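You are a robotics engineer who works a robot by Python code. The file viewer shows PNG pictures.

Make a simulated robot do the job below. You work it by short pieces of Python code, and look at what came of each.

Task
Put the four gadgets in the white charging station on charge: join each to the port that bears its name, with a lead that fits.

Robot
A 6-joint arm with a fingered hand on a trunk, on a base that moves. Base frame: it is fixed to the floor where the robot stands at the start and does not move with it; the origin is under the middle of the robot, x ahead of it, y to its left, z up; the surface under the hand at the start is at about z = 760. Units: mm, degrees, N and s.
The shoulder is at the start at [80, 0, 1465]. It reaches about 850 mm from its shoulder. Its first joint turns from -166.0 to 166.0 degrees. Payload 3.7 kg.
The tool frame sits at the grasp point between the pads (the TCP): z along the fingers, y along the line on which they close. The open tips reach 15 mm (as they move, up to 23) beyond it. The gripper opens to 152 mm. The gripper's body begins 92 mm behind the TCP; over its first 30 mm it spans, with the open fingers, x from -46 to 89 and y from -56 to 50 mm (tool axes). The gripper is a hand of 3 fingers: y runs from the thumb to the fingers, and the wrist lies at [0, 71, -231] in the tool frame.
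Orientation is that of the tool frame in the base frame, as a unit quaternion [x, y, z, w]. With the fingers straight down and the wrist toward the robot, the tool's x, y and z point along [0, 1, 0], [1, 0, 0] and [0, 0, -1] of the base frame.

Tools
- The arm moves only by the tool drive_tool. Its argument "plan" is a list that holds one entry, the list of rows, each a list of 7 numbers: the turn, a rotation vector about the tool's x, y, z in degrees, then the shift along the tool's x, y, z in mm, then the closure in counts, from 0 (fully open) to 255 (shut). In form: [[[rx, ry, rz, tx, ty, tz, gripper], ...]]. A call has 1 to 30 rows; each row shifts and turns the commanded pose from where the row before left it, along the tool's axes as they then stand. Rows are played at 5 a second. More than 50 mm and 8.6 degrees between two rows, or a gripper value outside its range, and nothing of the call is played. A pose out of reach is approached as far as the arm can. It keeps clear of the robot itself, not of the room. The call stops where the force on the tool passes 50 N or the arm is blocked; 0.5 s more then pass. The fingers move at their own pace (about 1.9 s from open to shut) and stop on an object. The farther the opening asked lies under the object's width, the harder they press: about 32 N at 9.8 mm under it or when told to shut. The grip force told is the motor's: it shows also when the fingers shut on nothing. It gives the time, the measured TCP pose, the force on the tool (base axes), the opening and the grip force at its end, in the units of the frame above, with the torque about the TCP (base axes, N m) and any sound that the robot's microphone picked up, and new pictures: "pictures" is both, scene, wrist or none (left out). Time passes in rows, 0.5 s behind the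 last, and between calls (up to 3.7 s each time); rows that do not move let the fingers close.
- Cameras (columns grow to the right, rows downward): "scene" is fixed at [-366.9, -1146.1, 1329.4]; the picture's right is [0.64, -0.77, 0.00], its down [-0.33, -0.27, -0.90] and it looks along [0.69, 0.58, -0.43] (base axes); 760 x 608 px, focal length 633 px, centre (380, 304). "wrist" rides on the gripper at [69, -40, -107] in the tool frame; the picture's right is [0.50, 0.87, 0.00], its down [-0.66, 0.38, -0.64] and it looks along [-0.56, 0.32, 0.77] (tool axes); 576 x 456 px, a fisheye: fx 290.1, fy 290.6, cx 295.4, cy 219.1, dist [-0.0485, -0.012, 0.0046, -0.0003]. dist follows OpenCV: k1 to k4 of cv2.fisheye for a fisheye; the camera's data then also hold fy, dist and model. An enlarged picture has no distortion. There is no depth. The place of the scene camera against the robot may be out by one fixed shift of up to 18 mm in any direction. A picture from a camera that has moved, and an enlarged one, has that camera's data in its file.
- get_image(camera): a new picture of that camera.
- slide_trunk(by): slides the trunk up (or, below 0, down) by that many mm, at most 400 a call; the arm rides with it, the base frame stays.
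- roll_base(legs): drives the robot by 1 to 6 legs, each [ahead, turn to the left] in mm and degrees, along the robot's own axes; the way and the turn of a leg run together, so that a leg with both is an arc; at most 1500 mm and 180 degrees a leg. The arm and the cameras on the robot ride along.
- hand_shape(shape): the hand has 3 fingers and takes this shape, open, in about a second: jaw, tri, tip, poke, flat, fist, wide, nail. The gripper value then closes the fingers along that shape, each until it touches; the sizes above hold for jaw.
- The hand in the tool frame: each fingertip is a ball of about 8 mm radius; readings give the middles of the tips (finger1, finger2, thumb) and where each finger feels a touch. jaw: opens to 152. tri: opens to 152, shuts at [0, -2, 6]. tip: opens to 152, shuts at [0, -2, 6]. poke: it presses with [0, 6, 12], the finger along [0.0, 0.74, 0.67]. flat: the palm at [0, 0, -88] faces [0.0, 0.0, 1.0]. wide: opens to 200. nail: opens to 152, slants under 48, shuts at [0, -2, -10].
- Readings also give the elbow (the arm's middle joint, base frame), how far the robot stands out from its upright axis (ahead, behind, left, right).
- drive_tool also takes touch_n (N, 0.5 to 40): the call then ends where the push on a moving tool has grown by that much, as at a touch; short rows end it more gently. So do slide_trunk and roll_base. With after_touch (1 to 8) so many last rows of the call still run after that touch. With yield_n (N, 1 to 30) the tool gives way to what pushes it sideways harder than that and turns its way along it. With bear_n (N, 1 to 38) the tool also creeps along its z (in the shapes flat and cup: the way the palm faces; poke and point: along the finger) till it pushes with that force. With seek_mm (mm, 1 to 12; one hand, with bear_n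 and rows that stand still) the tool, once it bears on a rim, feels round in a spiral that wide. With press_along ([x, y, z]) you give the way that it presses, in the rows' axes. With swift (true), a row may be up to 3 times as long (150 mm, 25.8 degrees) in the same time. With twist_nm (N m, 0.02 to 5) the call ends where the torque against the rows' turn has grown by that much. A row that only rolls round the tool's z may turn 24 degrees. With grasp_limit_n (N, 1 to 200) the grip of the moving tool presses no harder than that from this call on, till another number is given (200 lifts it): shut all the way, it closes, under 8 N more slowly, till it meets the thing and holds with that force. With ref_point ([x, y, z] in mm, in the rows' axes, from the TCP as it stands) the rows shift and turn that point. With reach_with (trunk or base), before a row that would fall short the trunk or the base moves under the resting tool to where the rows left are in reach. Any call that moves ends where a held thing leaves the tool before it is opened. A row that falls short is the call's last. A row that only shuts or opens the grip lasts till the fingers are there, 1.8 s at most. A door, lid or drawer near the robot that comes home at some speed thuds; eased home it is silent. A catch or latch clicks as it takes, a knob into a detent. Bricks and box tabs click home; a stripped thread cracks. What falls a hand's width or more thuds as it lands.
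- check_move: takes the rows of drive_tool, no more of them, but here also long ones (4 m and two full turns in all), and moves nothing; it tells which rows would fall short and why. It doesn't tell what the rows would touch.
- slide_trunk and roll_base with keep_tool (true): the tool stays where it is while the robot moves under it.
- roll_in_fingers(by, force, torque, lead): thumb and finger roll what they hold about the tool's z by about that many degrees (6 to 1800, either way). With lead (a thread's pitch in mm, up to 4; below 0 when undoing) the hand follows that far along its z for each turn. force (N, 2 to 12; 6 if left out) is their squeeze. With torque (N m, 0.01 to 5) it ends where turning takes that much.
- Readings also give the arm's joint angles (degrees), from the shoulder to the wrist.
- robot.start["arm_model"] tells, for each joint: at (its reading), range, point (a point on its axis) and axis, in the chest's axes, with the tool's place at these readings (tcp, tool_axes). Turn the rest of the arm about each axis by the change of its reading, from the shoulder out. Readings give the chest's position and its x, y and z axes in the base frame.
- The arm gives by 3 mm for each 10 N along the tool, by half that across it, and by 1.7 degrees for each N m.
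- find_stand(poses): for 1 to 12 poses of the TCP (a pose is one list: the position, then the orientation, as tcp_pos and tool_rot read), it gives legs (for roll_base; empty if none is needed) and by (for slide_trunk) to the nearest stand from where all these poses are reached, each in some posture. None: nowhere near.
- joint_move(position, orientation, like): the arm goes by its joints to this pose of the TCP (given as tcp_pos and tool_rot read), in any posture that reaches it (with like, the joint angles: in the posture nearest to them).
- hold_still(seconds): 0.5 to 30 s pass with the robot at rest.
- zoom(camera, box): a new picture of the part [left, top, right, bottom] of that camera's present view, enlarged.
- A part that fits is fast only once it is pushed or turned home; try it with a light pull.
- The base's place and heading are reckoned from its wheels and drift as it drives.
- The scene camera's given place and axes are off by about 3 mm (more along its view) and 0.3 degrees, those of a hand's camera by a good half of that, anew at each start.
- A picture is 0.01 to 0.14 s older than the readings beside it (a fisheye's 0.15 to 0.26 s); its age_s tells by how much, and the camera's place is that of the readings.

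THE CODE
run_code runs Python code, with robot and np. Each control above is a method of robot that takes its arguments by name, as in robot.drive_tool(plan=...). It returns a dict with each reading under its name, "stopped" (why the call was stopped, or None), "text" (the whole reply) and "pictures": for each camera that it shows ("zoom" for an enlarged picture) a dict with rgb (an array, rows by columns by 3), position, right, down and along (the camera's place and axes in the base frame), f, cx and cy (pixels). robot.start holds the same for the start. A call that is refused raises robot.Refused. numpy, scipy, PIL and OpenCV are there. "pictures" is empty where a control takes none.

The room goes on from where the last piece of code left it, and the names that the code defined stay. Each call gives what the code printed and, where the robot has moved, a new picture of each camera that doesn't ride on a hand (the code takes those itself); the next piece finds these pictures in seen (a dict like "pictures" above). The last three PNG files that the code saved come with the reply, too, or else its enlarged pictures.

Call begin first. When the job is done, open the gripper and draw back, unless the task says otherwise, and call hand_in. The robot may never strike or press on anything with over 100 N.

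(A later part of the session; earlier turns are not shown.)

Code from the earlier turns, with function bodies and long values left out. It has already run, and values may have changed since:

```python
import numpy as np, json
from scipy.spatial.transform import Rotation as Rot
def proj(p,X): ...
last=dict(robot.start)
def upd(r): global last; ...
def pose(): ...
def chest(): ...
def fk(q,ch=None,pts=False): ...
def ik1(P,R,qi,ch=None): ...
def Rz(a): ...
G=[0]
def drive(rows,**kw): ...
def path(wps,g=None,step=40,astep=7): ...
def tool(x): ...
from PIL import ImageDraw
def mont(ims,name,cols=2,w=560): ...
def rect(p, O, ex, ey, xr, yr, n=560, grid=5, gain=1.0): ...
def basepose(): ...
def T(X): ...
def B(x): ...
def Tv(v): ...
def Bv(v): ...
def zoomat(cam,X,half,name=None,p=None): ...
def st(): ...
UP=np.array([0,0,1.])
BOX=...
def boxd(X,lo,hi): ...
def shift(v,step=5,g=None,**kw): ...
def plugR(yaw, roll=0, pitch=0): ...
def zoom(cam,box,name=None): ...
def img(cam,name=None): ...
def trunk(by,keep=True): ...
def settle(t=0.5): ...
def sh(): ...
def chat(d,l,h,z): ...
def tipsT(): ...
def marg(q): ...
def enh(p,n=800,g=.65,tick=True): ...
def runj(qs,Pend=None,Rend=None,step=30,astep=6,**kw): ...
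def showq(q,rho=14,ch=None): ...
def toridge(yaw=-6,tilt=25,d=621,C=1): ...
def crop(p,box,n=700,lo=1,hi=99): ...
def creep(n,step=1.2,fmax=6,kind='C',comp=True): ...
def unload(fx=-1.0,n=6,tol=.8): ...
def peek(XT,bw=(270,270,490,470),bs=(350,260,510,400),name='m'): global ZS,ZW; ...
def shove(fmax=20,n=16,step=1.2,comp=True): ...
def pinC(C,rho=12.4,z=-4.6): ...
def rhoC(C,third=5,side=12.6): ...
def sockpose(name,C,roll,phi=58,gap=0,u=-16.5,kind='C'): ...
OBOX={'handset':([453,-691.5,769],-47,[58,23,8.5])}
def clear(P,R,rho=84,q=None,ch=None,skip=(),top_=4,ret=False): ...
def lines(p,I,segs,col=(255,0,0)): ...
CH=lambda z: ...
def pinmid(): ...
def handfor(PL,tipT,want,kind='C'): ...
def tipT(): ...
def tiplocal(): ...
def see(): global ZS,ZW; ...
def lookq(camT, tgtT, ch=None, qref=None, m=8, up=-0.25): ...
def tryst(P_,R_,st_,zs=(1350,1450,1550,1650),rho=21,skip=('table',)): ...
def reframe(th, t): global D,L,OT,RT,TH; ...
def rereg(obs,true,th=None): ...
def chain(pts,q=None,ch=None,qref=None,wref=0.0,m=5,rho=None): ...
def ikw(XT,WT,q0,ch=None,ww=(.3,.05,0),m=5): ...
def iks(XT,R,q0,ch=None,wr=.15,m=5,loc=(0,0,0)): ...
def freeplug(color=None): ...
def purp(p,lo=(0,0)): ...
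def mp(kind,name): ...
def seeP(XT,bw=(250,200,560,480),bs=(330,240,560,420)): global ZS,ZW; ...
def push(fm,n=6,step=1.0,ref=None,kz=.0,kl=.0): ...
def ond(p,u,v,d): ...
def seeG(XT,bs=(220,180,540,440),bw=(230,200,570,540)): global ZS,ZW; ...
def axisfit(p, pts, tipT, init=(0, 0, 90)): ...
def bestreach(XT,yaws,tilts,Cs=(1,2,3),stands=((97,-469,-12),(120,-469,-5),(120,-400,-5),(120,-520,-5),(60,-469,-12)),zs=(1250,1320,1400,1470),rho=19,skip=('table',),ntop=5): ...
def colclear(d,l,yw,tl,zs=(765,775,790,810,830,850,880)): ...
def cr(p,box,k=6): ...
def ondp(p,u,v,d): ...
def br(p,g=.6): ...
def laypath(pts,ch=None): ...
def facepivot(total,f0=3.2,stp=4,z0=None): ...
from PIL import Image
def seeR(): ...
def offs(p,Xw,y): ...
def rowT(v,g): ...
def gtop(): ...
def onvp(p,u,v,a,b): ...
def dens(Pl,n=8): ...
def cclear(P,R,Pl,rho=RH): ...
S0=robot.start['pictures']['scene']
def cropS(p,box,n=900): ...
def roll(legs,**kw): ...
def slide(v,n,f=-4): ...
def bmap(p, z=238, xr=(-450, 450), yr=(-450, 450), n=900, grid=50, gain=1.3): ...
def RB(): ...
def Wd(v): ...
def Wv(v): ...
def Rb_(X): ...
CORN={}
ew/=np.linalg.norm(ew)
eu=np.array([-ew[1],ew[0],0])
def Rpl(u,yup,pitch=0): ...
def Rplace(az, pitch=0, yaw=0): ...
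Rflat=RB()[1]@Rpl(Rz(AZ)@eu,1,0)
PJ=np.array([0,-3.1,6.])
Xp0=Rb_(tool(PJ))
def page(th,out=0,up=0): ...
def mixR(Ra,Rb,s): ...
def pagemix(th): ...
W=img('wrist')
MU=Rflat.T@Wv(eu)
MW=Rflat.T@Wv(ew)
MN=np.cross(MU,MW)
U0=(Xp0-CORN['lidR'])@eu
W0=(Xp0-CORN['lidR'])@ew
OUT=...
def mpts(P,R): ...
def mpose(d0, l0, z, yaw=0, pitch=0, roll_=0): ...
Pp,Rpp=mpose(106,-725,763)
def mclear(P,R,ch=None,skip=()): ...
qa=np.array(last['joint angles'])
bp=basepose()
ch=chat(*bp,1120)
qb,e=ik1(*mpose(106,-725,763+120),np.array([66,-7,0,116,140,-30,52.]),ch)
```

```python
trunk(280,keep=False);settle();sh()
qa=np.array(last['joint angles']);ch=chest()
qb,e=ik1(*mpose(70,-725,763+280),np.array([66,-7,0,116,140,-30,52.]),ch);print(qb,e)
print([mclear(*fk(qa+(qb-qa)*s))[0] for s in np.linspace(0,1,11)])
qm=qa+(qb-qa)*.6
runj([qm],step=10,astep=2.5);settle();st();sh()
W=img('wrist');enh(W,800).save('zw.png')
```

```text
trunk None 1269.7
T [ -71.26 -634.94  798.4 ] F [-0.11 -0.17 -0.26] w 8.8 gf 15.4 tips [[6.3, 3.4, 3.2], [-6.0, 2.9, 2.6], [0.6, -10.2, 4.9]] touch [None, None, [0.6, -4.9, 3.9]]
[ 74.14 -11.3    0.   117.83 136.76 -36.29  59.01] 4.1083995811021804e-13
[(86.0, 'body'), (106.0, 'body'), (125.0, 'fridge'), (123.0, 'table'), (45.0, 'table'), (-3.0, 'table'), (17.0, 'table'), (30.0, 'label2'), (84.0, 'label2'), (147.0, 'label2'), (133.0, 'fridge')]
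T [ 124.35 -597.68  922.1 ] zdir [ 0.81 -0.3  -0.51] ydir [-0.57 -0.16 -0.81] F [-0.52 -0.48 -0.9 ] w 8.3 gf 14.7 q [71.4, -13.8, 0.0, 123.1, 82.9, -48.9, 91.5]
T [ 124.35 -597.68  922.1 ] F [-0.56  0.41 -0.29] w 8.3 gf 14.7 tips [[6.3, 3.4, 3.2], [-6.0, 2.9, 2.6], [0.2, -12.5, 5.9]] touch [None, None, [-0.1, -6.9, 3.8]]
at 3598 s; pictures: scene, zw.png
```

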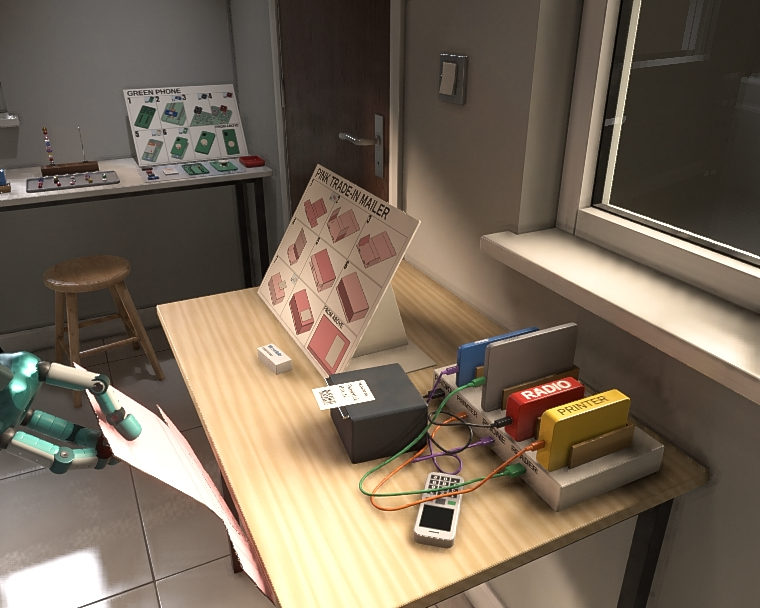

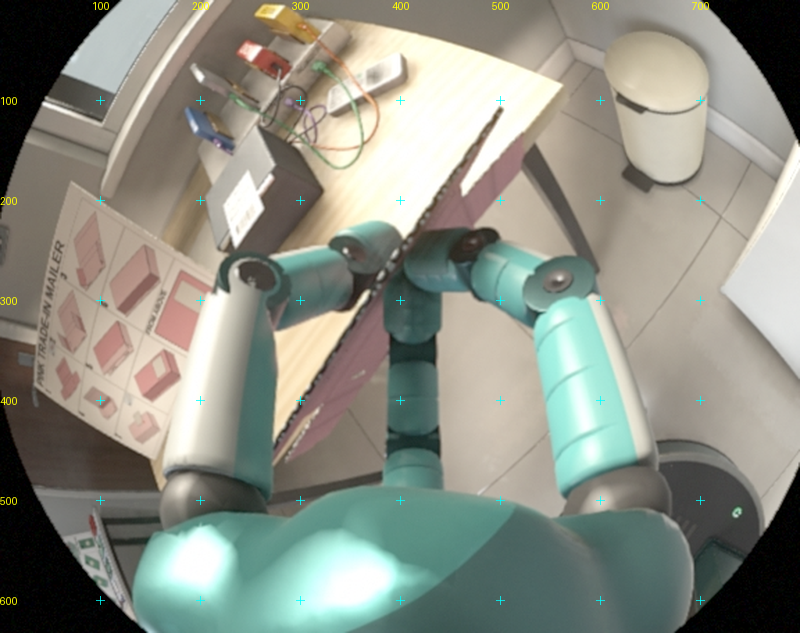

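```python
runj([qa+(qb-qa)*.3],step=8,astep=2);settle();st();sh()
W=img('wrist');enh(W,800).save('zw.png')
print(last['trunk travel left (down, up)'])
```

```text
T [  55.53 -607.37  828.  ] zdir [ 0.39 -0.36 -0.85] ydir [-0.91 -0.04 -0.4 ] F [-0.35 -0.73 -0.8 ] w 8.3 gf 15.5 q [68.7, -15.0, 0.0, 126.6, 41.9, -57.9, 115.7]
T [  55.53 -607.37  828.  ] F [-0.28 -0.16 -0.15] w 8.3 gf 15.5 tips [[6.3, 3.4, 3.2], [-6.0, 2.9, 2.6], [0.3, -9.5, 5.1]] touch [None, None, [-0.6, -4.9, 5.1]]
[-633.0, 207.0]
at 3604 s; pictures: scene, zw.png
```

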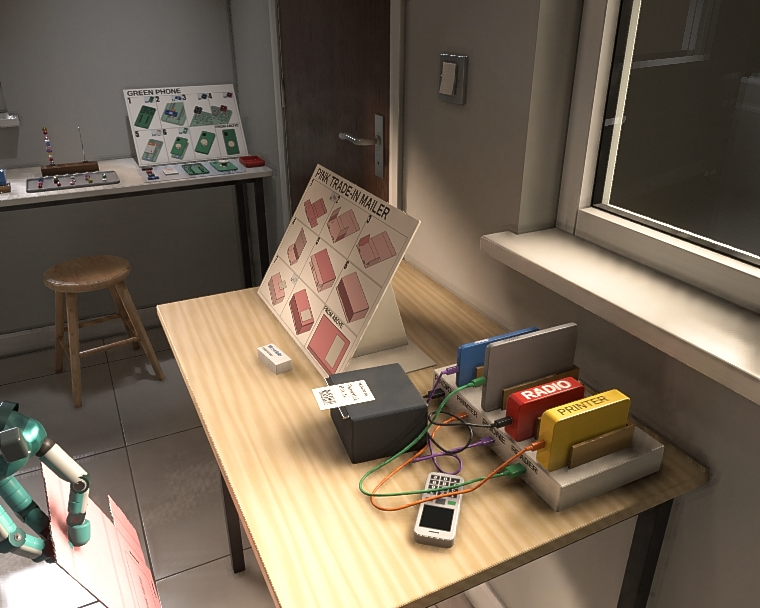

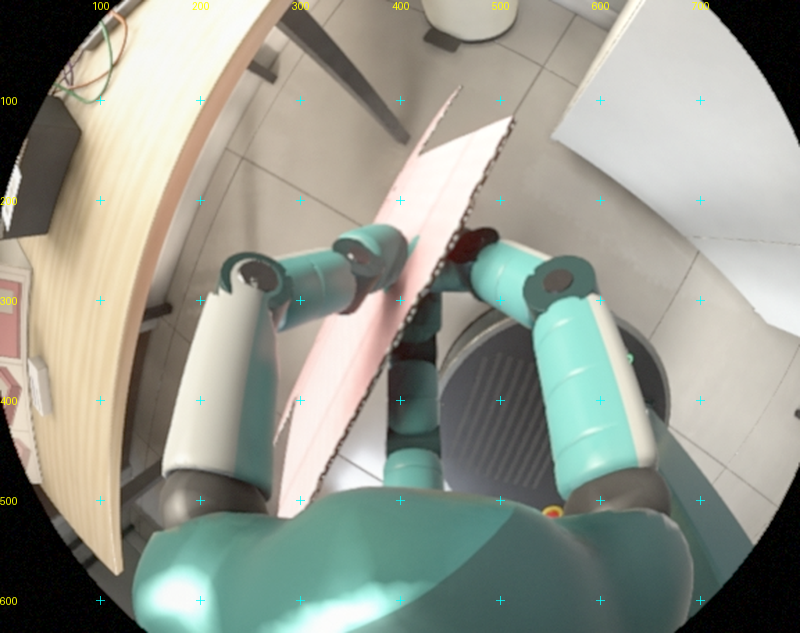

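```python
print(mclear(*pose()))
trunk(190,keep=False);settle();sh()
qc=np.array(last['joint angles'])
cl=[mclear(*fk(qc+(qb-qc)*s))[0] for s in np.linspace(0,1,15)];print(cl)
if min(c[0] for c in cl)>70:
    runj([qc+(qb-qc)*.6],step=10,astep=2.5);settle();st();sh()
    W=img('wrist');enh(W,800).save('zw.png')
```

```text
[(123.0, 'table'), (147.0, 'body')]
trunk None 1462.3
T [  55.65 -605.95 1016.8 ] F [ 0.23  0.18 -0.46] w 8.3 gf 14.8 tips [[6.3, 3.4, 3.2], [-6.0, 2.9, 2.6], [0.3, -9.5, 5.1]] touch [None, None, [-0.2, -4.5, 4.7]]
[(87.0, 'table'), (71.0, 'table'), (83.0, 'table'), (113.0, 'table'), (111.0, 'label2'), (121.0, 'label2'), (145.0, 'label2'), (174.0, 'label2'), (191.0, 'body'), (191.0, 'fridge'), (182.0, 'fridge'), (172.0, 'fridge'), (160.0, 'fridge'), (147.0, 'fridge'), (133.0, 'fridge')]
T [ 130.1  -611.69 1159.4 ] zdir [ 0.89 -0.32 -0.33] ydir [-0.39 -0.15 -0.91] F [-0.22 -0.39 -0.8 ] w 8.3 gf 14.4 q [72.3, -12.7, 0.0, 121.1, 99.3, -45.1, 81.3]
T [ 130.1  -611.69 1159.4 ] F [-0.17  0.   -0.33] w 8.3 gf 14.4 tips [[6.3, 3.4, 3.2], [-6.0, 2.9, 2.6], [0.3, -9.5, 5.1]] touch [None, None, [-0.3, -5.3, 4.3]]
at 3614 s; pictures: scene, zw.png
```

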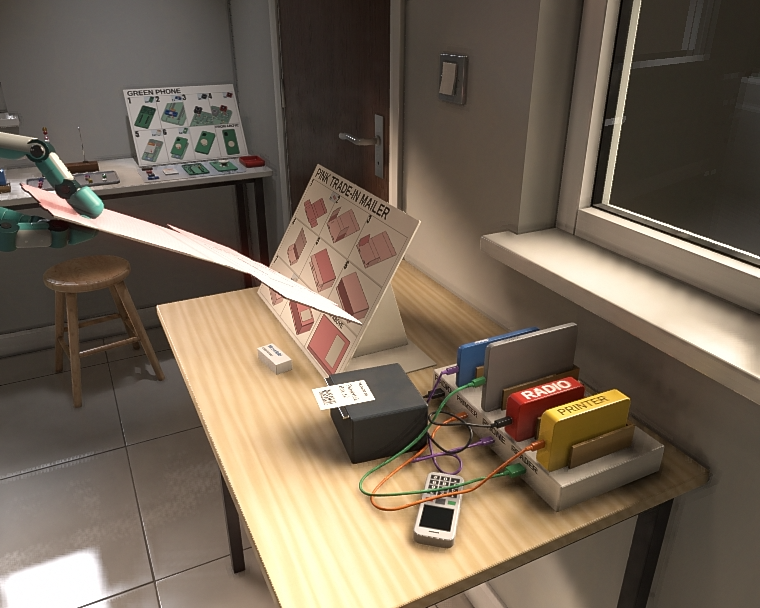

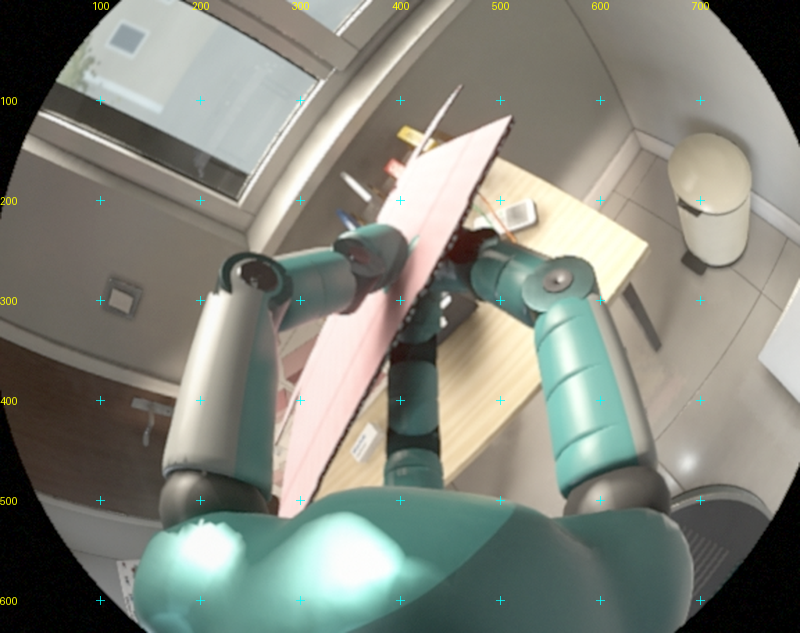

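```python
runj([qb],step=10,astep=2.5);settle();st()
P,R=pose()
cl=[mclear(P-[0,0,dz_],R)[0] for dz_ in range(0,400,40)];print(cl)
if min(c[0] for c in cl)>25:
    trunk(-355,keep=False);settle();sh();st()
S=img('scene');I=Image.fromarray(S['rgb']).resize((1140,912),Image.LANCZOS);dr=ImageDraw.Draw(I)
pts=[tuple(proj(S,x)*1.5) for x in mpts(*pose())[:-1]];dr.line(pts+pts[:1],fill=(0,255,255));I.save('m.png')
W=img('wrist');enh(W,800).save('zw.png')
```

```text
T [ 105.02 -666.66 1232.5 ] zdir [ 0.89 -0.45  0.  ] ydir [ 0.    0.01 -1.  ] F [ 0.19  0.25 -0.1 ] w 8.3 gf 15.4 q [74.0, -11.0, 0.0, 117.5, 137.3, -36.1, 58.8]
[(133.0, 'fridge'), (133.0, 'fridge'), (133.0, 'fridge'), (133.0, 'fridge'), (133.0, 'fridge'), (133.0, 'fridge'), (133.0, 'fridge'), (121.0, 'label2'), (82.0, 'label2'), (44.0, 'label2')]
trunk None 1109.7
T [ 104.4  -667.34  877.3 ] F [ 0.17 -0.12 -0.51] w 8.3 gf 14.8 tips [[6.3, 3.4, 3.2], [-6.0, 2.9, 2.6], [0.3, -9.5, 5.1]] touch [None, None, [-0.7, -4.2, 5.1]]
T [ 104.4  -667.34  877.3 ] zdir [ 0.89 -0.45  0.  ] ydir [ 0.    0.01 -1.  ] F [ 0.73  1.23 -0.8 ] w 8.3 gf 14.8 q [73.9, -11.0, 0.0, 116.9, 137.9, -36.6, 58.1]
at 3624 s; pictures: scene, m.png, zw.png
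```

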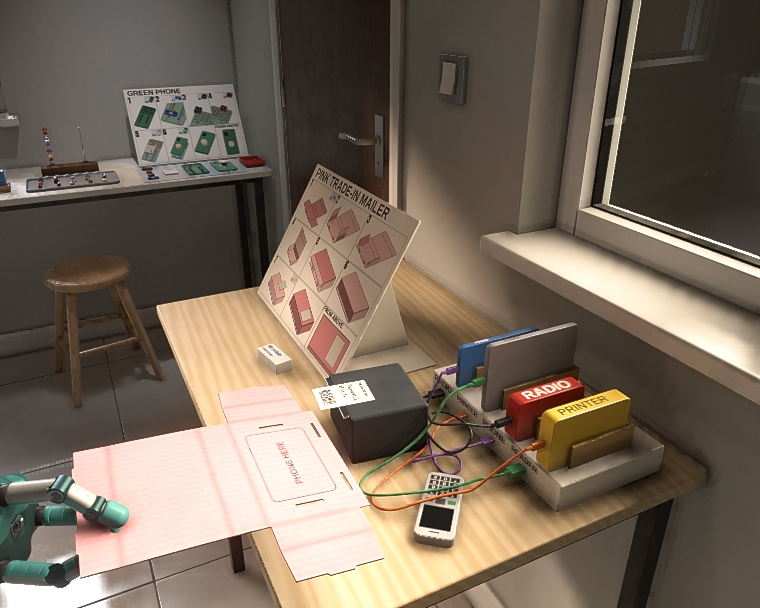

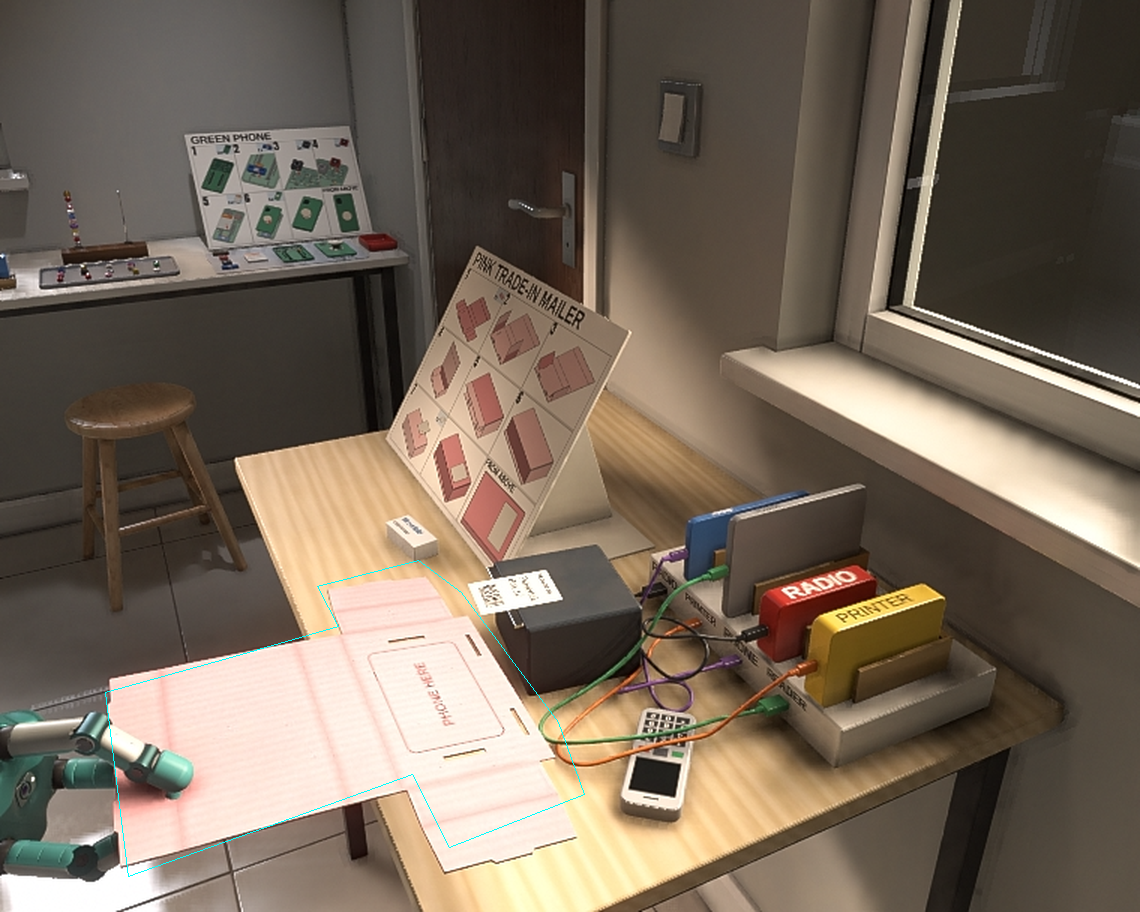

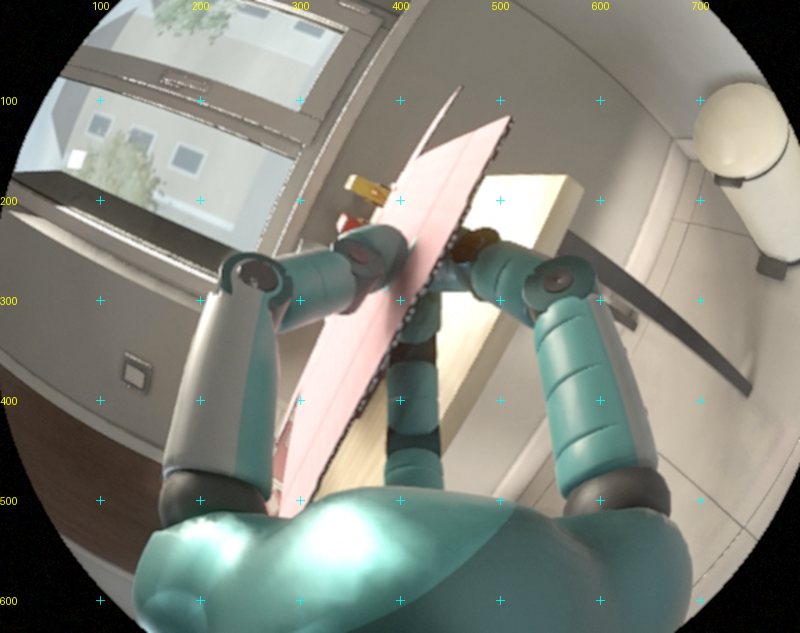

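```python
r=upd(robot.slide_trunk(by=-85,touch_n=4));print(r['stopped']);settle();sh()
r=upd(robot.slide_trunk(by=-22,touch_n=3));print(r['stopped']);settle();sh();st();print(T(tool(PJ)))
S=img('scene');S0f=dict(S);S0f['rgb']=S0['rgb']
a=rect(S0f,B([0,0,762]),-L,D,(440,840),(60,460),n=750,grid=50);b=rect(S,B([0,0,762]),-L,D,(440,840),(60,460),n=750,grid=50)
mont([a,b],'m',w=750)
W=img('wrist');enh(W,800).save('zw.png')
```

```text
None
T [ 106.05 -666.57  793.6 ] F [ 0.13  0.02 -0.54] w 8.3 gf 15.0 tips [[6.3, 3.4, 3.2], [-6.0, 2.9, 2.6], [0.3, -9.5, 5.1]] touch [None, None, [0.2, -4.5, 4.5]]
None
T [ 105.31 -667.08  769.6 ] F [-0.24  0.08 -0.11] w 8.3 gf 15.2 tips [[6.3, 3.4, 3.2], [-6.0, 2.9, 2.6], [0.3, -9.5, 5.1]] touch [None, None, [0.3, -5.6, 4.5]]
T [ 105.31 -667.08  769.6 ] zdir [ 0.89 -0.46  0.  ] ydir [ 0.01  0.   -1.  ] F [-0.1   1.02  0.6 ] w 8.3 gf 15.2 q [74.1, -11.0, 0.0, 117.1, 137.6, -36.5, 58.5]
[ 110.63 -669.82  772.72]
at 3633 s; pictures: scene, m.png, zw.png
```

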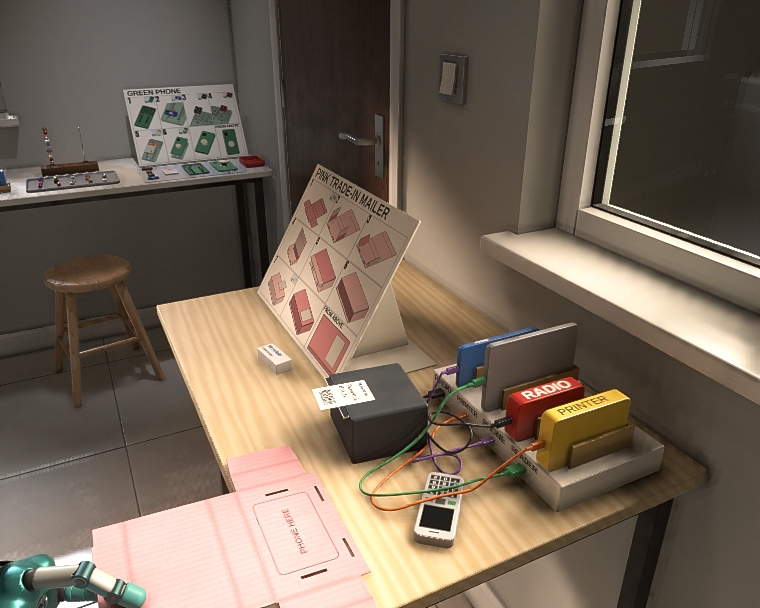

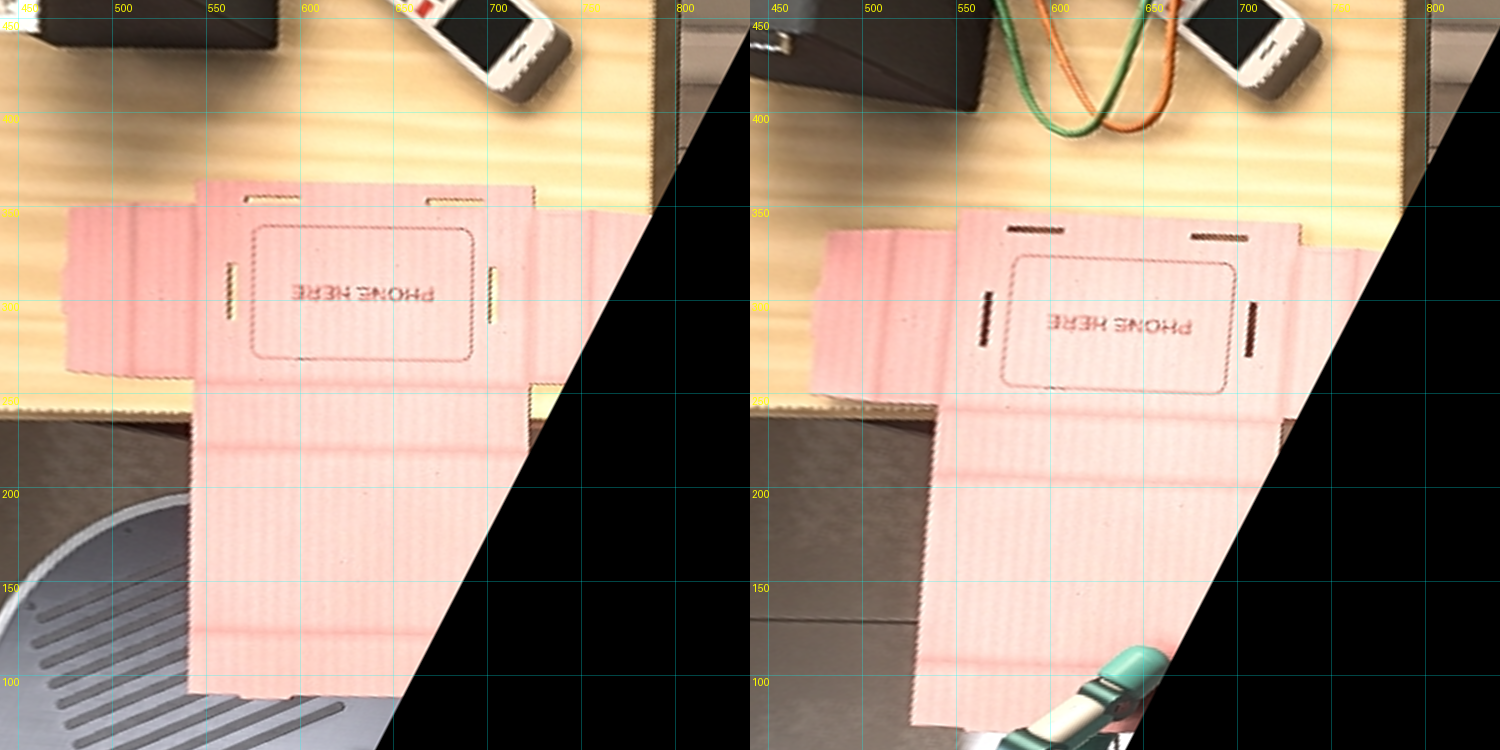

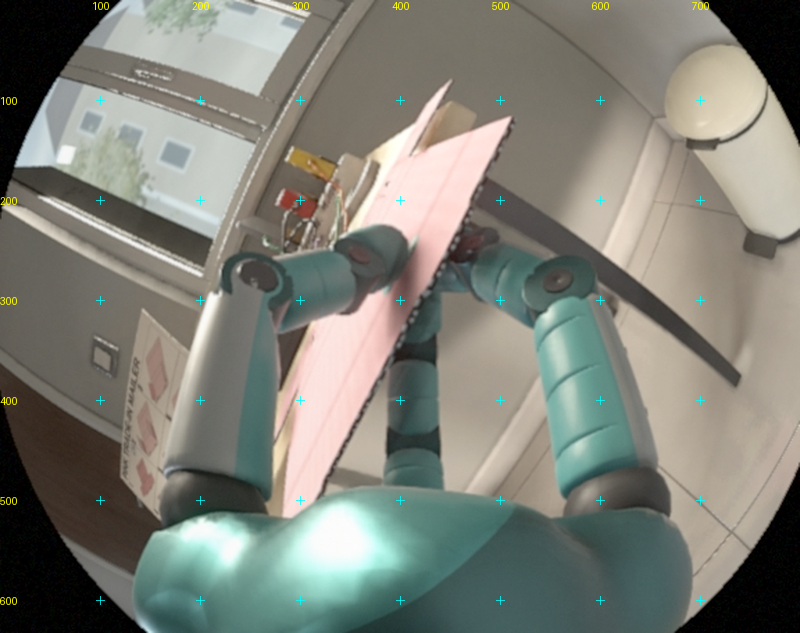

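```python
P,R=pose();M=Rot.from_rotvec(np.radians(1.5)*UP).as_matrix();X=tool(PJ)
R2=M@R;X2=X+Bv([22,-1,-7])
rows=path([(X2-R2@PJ,R2)],step=3,astep=1);print(robot.check_move(plan=[rows])['text'][:60])
drive(rows,touch_n=3);settle();sh();print(T(tool(PJ)))
S=img('scene');a=rect(S,B([0,0,762]),-L,D,(440,840),(60,460),n=750,grid=50);b=zoomat('scene',B([385,-630,765]),60)
mont([a,b],'m',w=750)
```

```text
every row is in reach
fingertips at the last pose, as now be
T [ 125.62 -667.32  762.  ] F [ 0.03 -0.11 -0.25] w 8.4 gf 14.8 tips [[6.3, 3.4, 3.2], [-6.0, 2.9, 2.6], [0.3, -9.5, 5.1]] touch [None, None, [-0.6, -5.0, 5.3]]
[ 131.04 -669.91  765.08]
at 3635 s; pictures: scene, m.png
```

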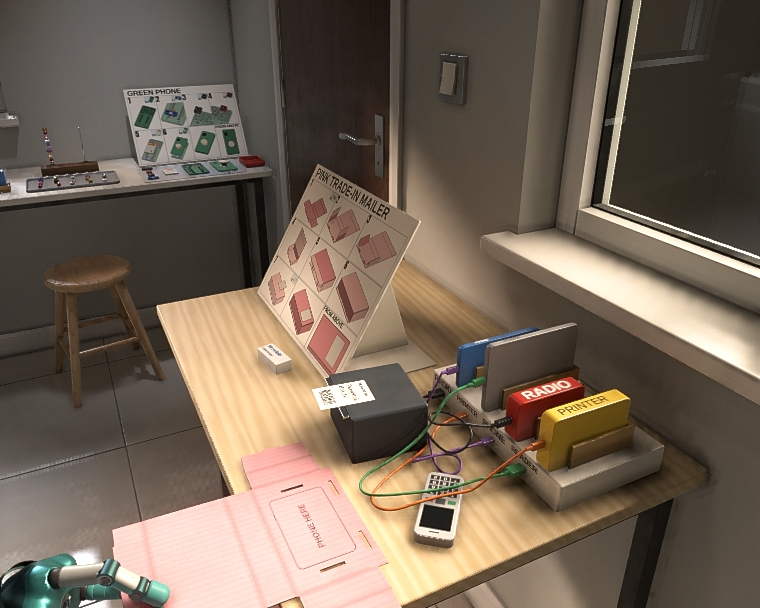

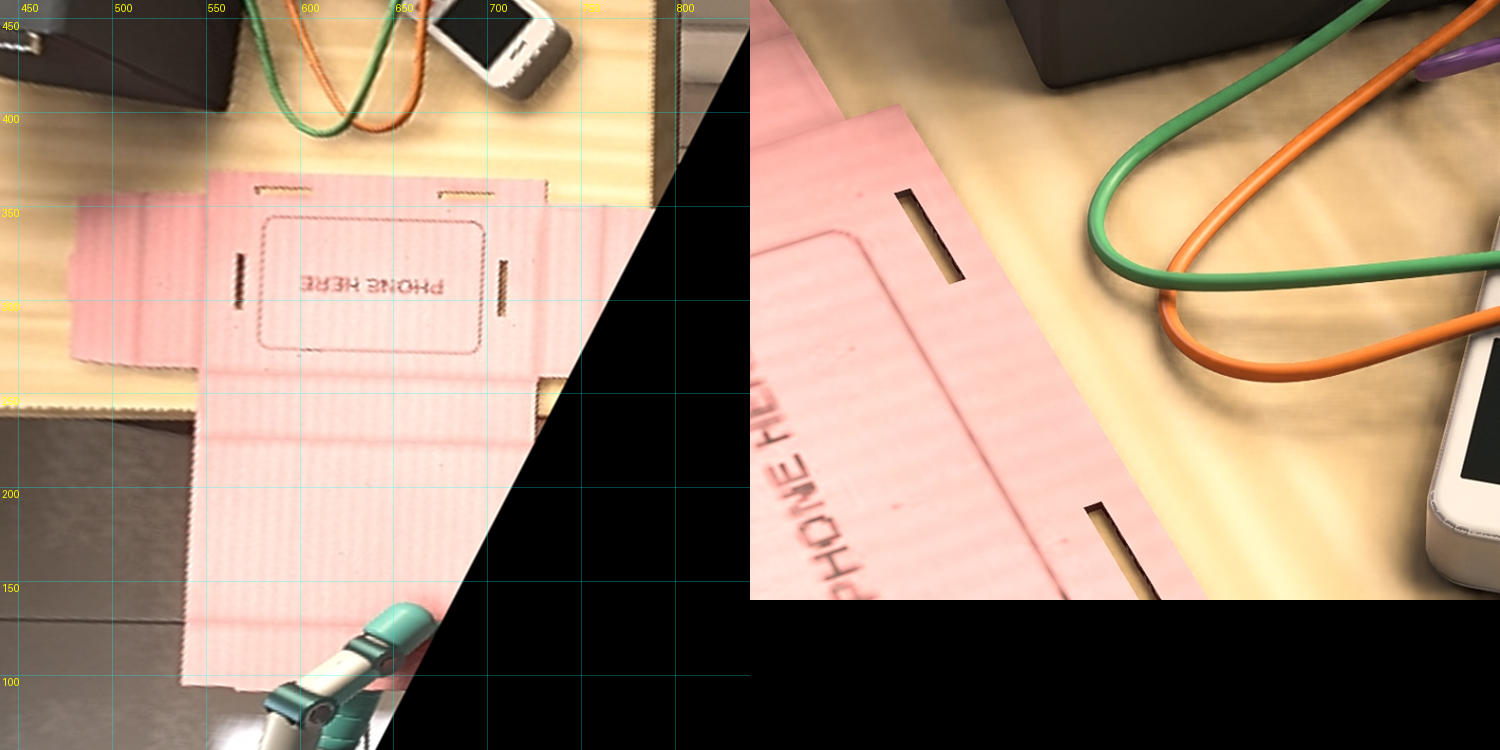

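```python
shift([18,5,-2],step=2,touch_n=3);settle();sh();print(T(tool(PJ)))
S=img('scene');a=rect(S,B([0,0,762]),-L,D,(440,840),(60,460),n=750,grid=50);b=zoomat('scene',B([385,-630,765]),60)
mont([a,b],'m',w=750)
```

```text
T [ 145.18 -661.88  760.8 ] F [-0.01 -0.3  -0.26] w 8.4 gf 15.4 tips [[6.3, 3.4, 3.2], [-6.0, 2.9, 2.6], [0.3, -9.5, 5.1]] touch [None, None, [-0.4, -4.9, 5.6]]
[ 150.6  -664.47  763.88]
at 3638 s; pictures: scene, m.png
```

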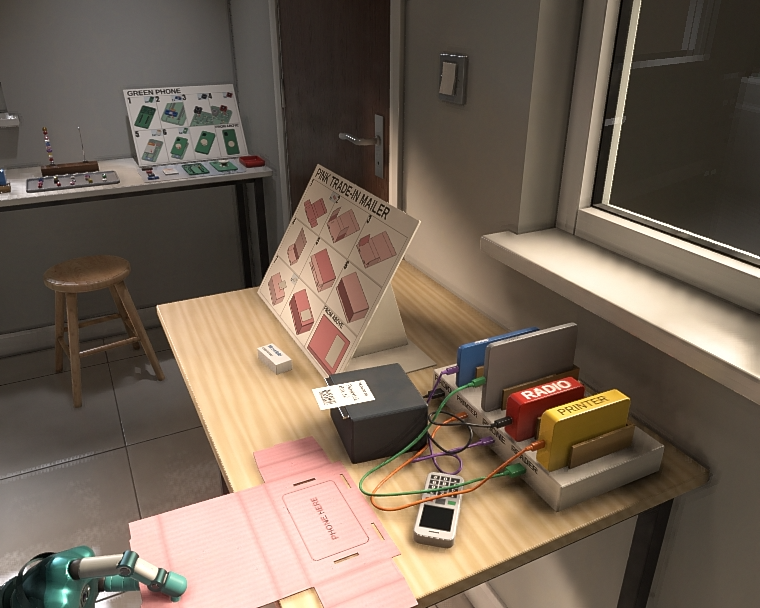

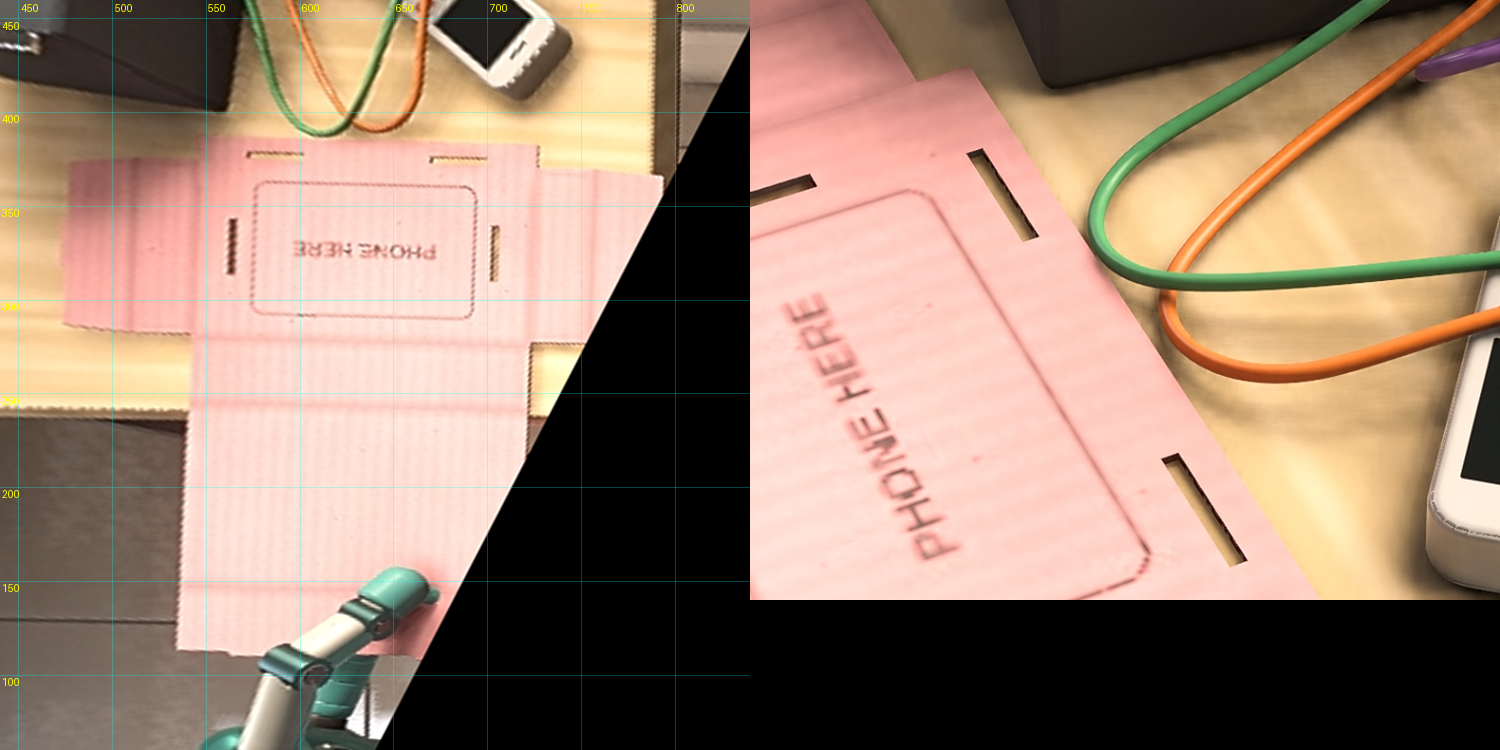

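```python
ims=[]
for g_ in (232,215,185):
    G[0]=g_;drive([[0,0,0,0,0,0,g_]]*3,grasp_limit_n=5);settle(1);sh();ims.append(enh(img('wrist'),tick=False))
ims.append(zoom('scene',[100,420,335+0,608]))
mont(ims,'m',w=650)
```

```text
T [ 145.18 -661.88  760.8 ] F [-0.26  0.23 -0.2 ] w 12.4 gf 0.1 tips [[8.0, 3.9, 3.5], [-7.8, 5.0, 4.3], [-0.2, -12.0, 5.4]] touch None
T [ 145.18 -661.88  760.8 ] F [-0.31 -0.17  0.11] w 23.6 gf 0.0 tips [[16.7, 10.5, 6.5], [-17.0, 9.9, 6.2], [-0.1, -19.5, 6.0]] touch None
T [ 145.18 -661.88  760.8 ] F [-0.07 -0.34  0.03] w 41.9 gf 0.1 tips [[24.7, 15.3, 6.1], [-25.6, 13.8, 5.2], [0.1, -29.2, 5.2]] touch None
at 3645 s; pictures: scene, m.png
```

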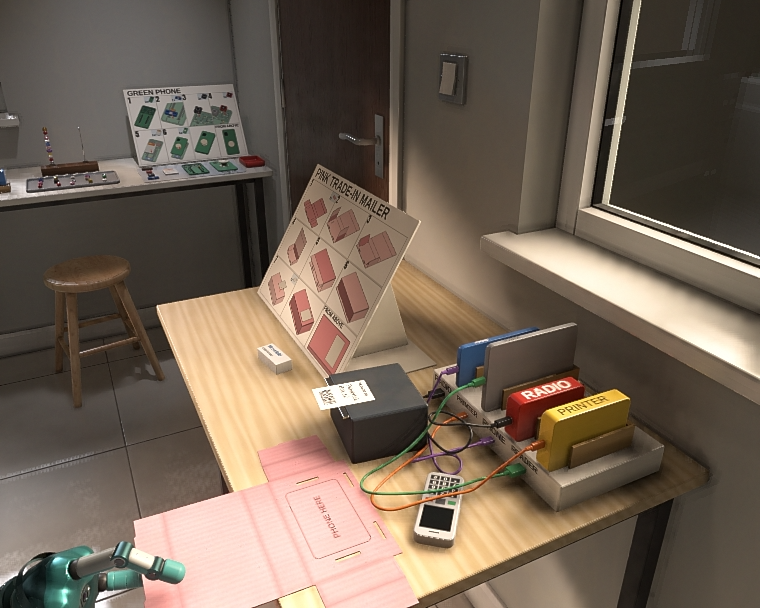

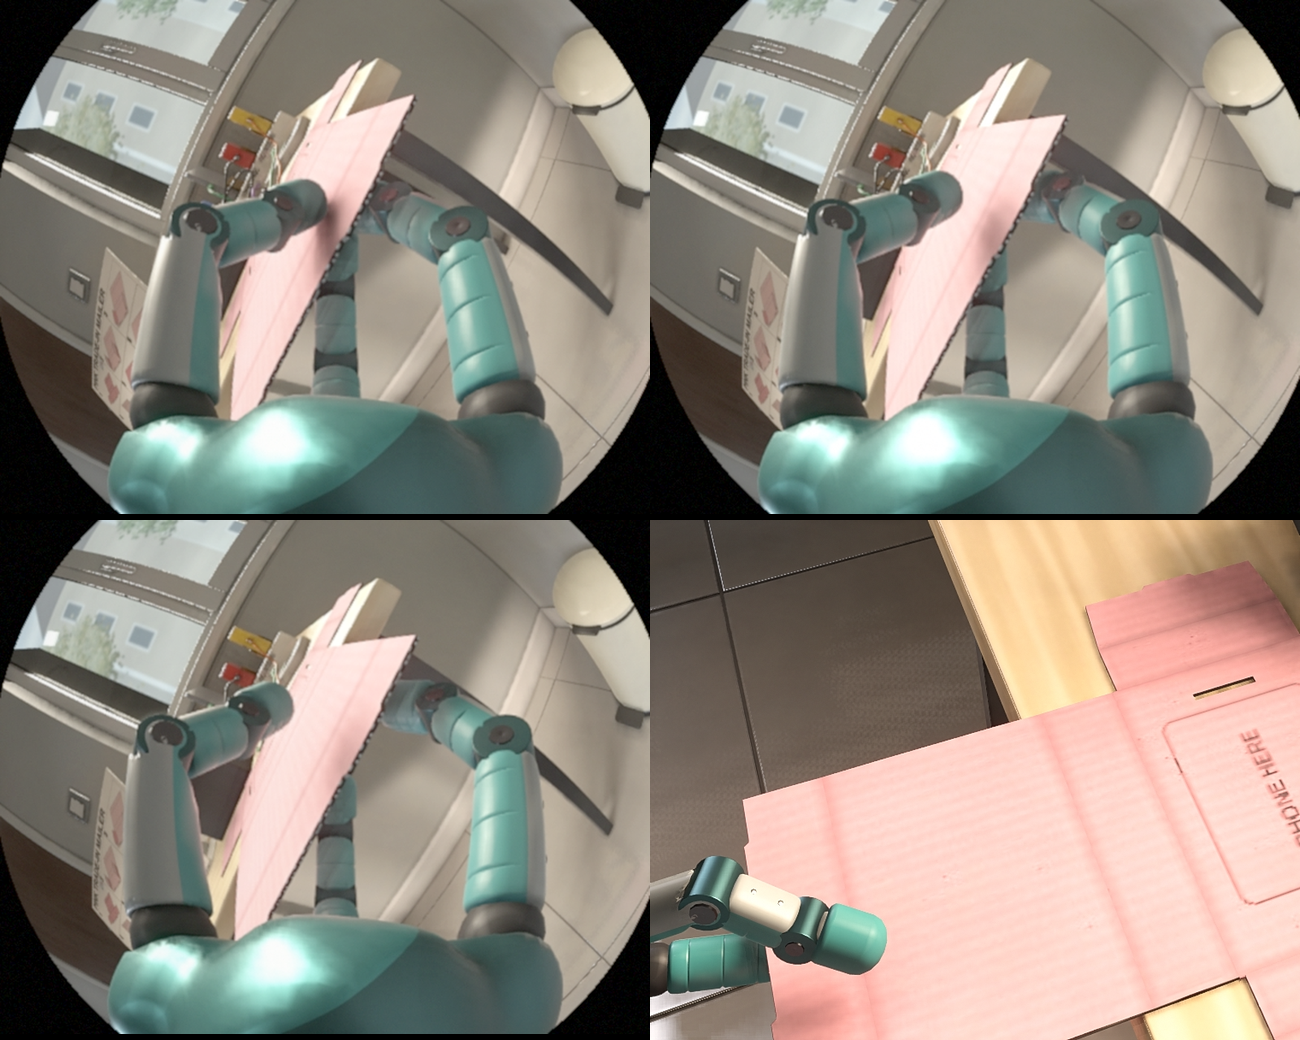

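```python
G[0]=150;drive([[0,0,0,0,0,0,g_] for g_ in (170,150,150)]);settle(1);sh()
P,R=pose();rows=path([(P+Bv([-85,15,-2]),R)],step=5);t=robot.check_move(plan=[rows])['text'];print(t[:100])
if t.startswith('every'):
    drive(rows,touch_n=3);settle(2);sh();st()
S=img('scene');a=rect(S,B([0,0,762]),-L,D,(440,840),(60,460),n=750,grid=50);b=enh(img('wrist'),tick=False)
mont([a,b],'m',w=750)
```

```text
T [ 145.18 -661.88  760.8 ] F [ 0.14 -0.08  0.02] w 62.8 gf 0.0 tips [[33.6, 19.5, 6.0], [-34.4, 19.5, 6.1], [-0.1, -39.8, 5.5]] touch None
every row is in reach
fingertips at the last pose, as now bent (base frame): [[-424.0, -566.0, 739.0
T [  60.69 -648.24  759.6 ] F [ 0.11 -0.01  0.15] w 62.8 gf 0.1 tips [[33.6, 19.5, 6.0], [-34.4, 19.5, 6.1], [-0.1, -39.8, 5.5]] touch None
T [  60.69 -648.24  759.6 ] zdir [ 0.9  -0.43 -0.01] ydir [-0.    0.01 -1.  ] F [ 0.59 -0.32  0.9 ] w 62.8 gf 0.1 q [84.1, -16.9, 0.0, 120.0, 133.3, -46.3, 67.6]
at 3653 s; pictures: scene, m.png
```

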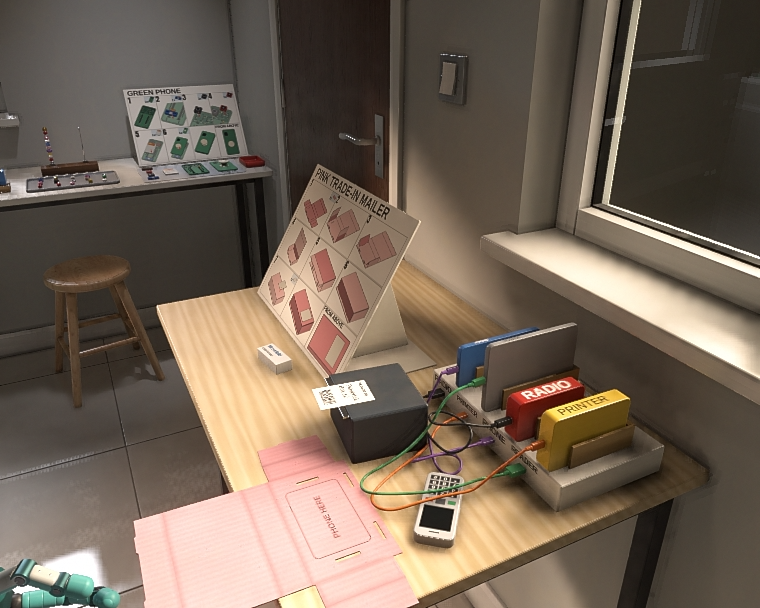

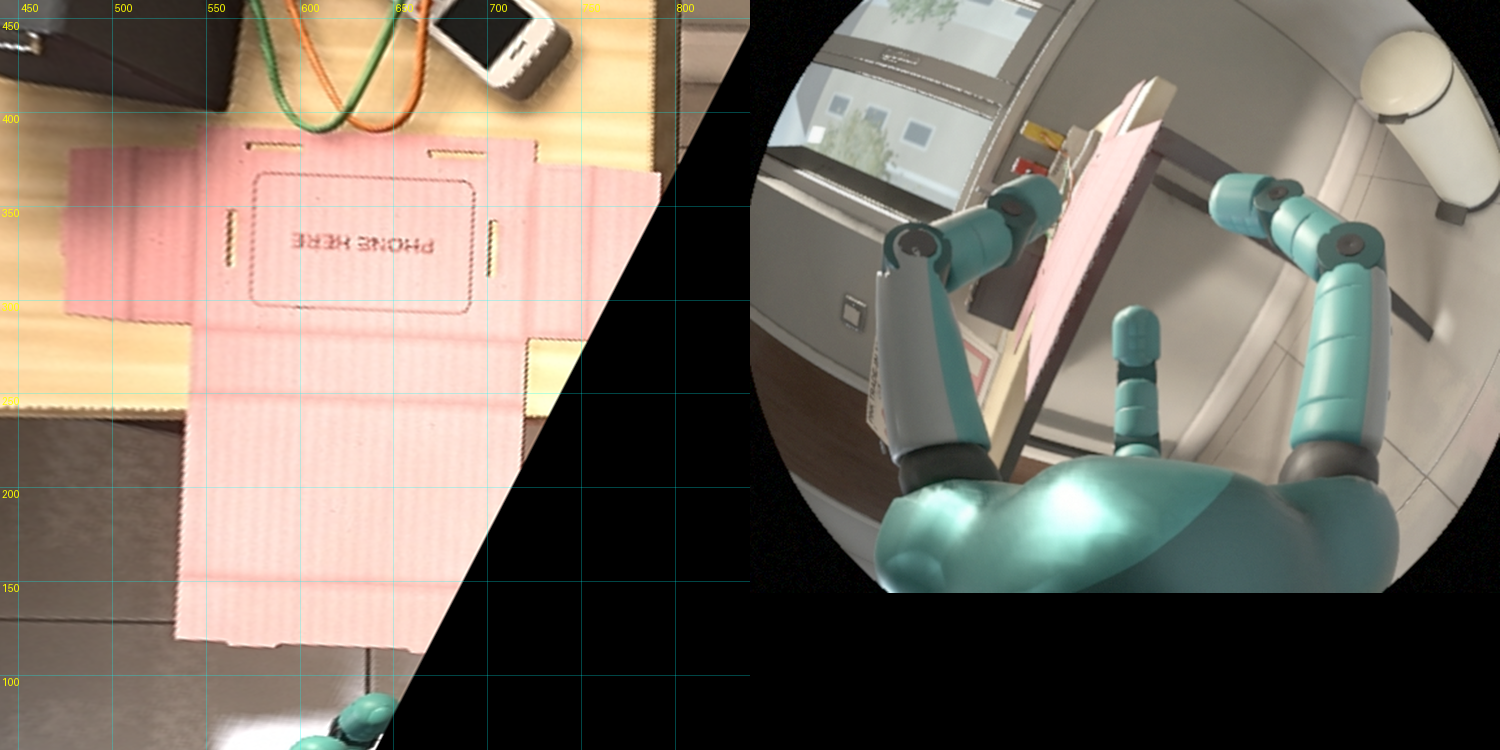

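```python
print(tipsT())
r=upd(robot.slide_trunk(by=110,touch_n=3));print(r['stopped'])
trunk(330,keep=False);G[0]=0;drive([[0,0,0,0,0,0,0]]*6,grasp_limit_n=200);settle(20);sh()
ims=[zoomat('scene',B(x),22) for x in ([582,-520.5,837],[582,-586.8,855],[582,-653,832],[582,-719.5,840],[578,-487.5,777.5],[578,-553.7,777.5],[578,-620,777.5],[578,-686.5,777.5])]
mont([enh(i,tick=False) for i in ims],'m',cols=4,w=400)
z=zoomat('scene',B([500,-600,800]),135);enh(z,n=1100,g=.85,tick=False).save('zs.png')
```

```text
[[  51.58 -680.96  739.8 ]
 [  80.95 -619.62  740.32]
 [  65.81 -650.91  799.36]]
None
trunk None 1438.4
T [  59.55 -646.59 1198.3 ] F [0.01 0.09 0.03] w 151.9 gf 0.1 tips [[72.2, 41.9, 6.8], [-74.0, 42.6, 6.6], [-0.9, -84.1, 6.8]] touch None
at 3688 s; pictures: scene, m.png, zs.png
```

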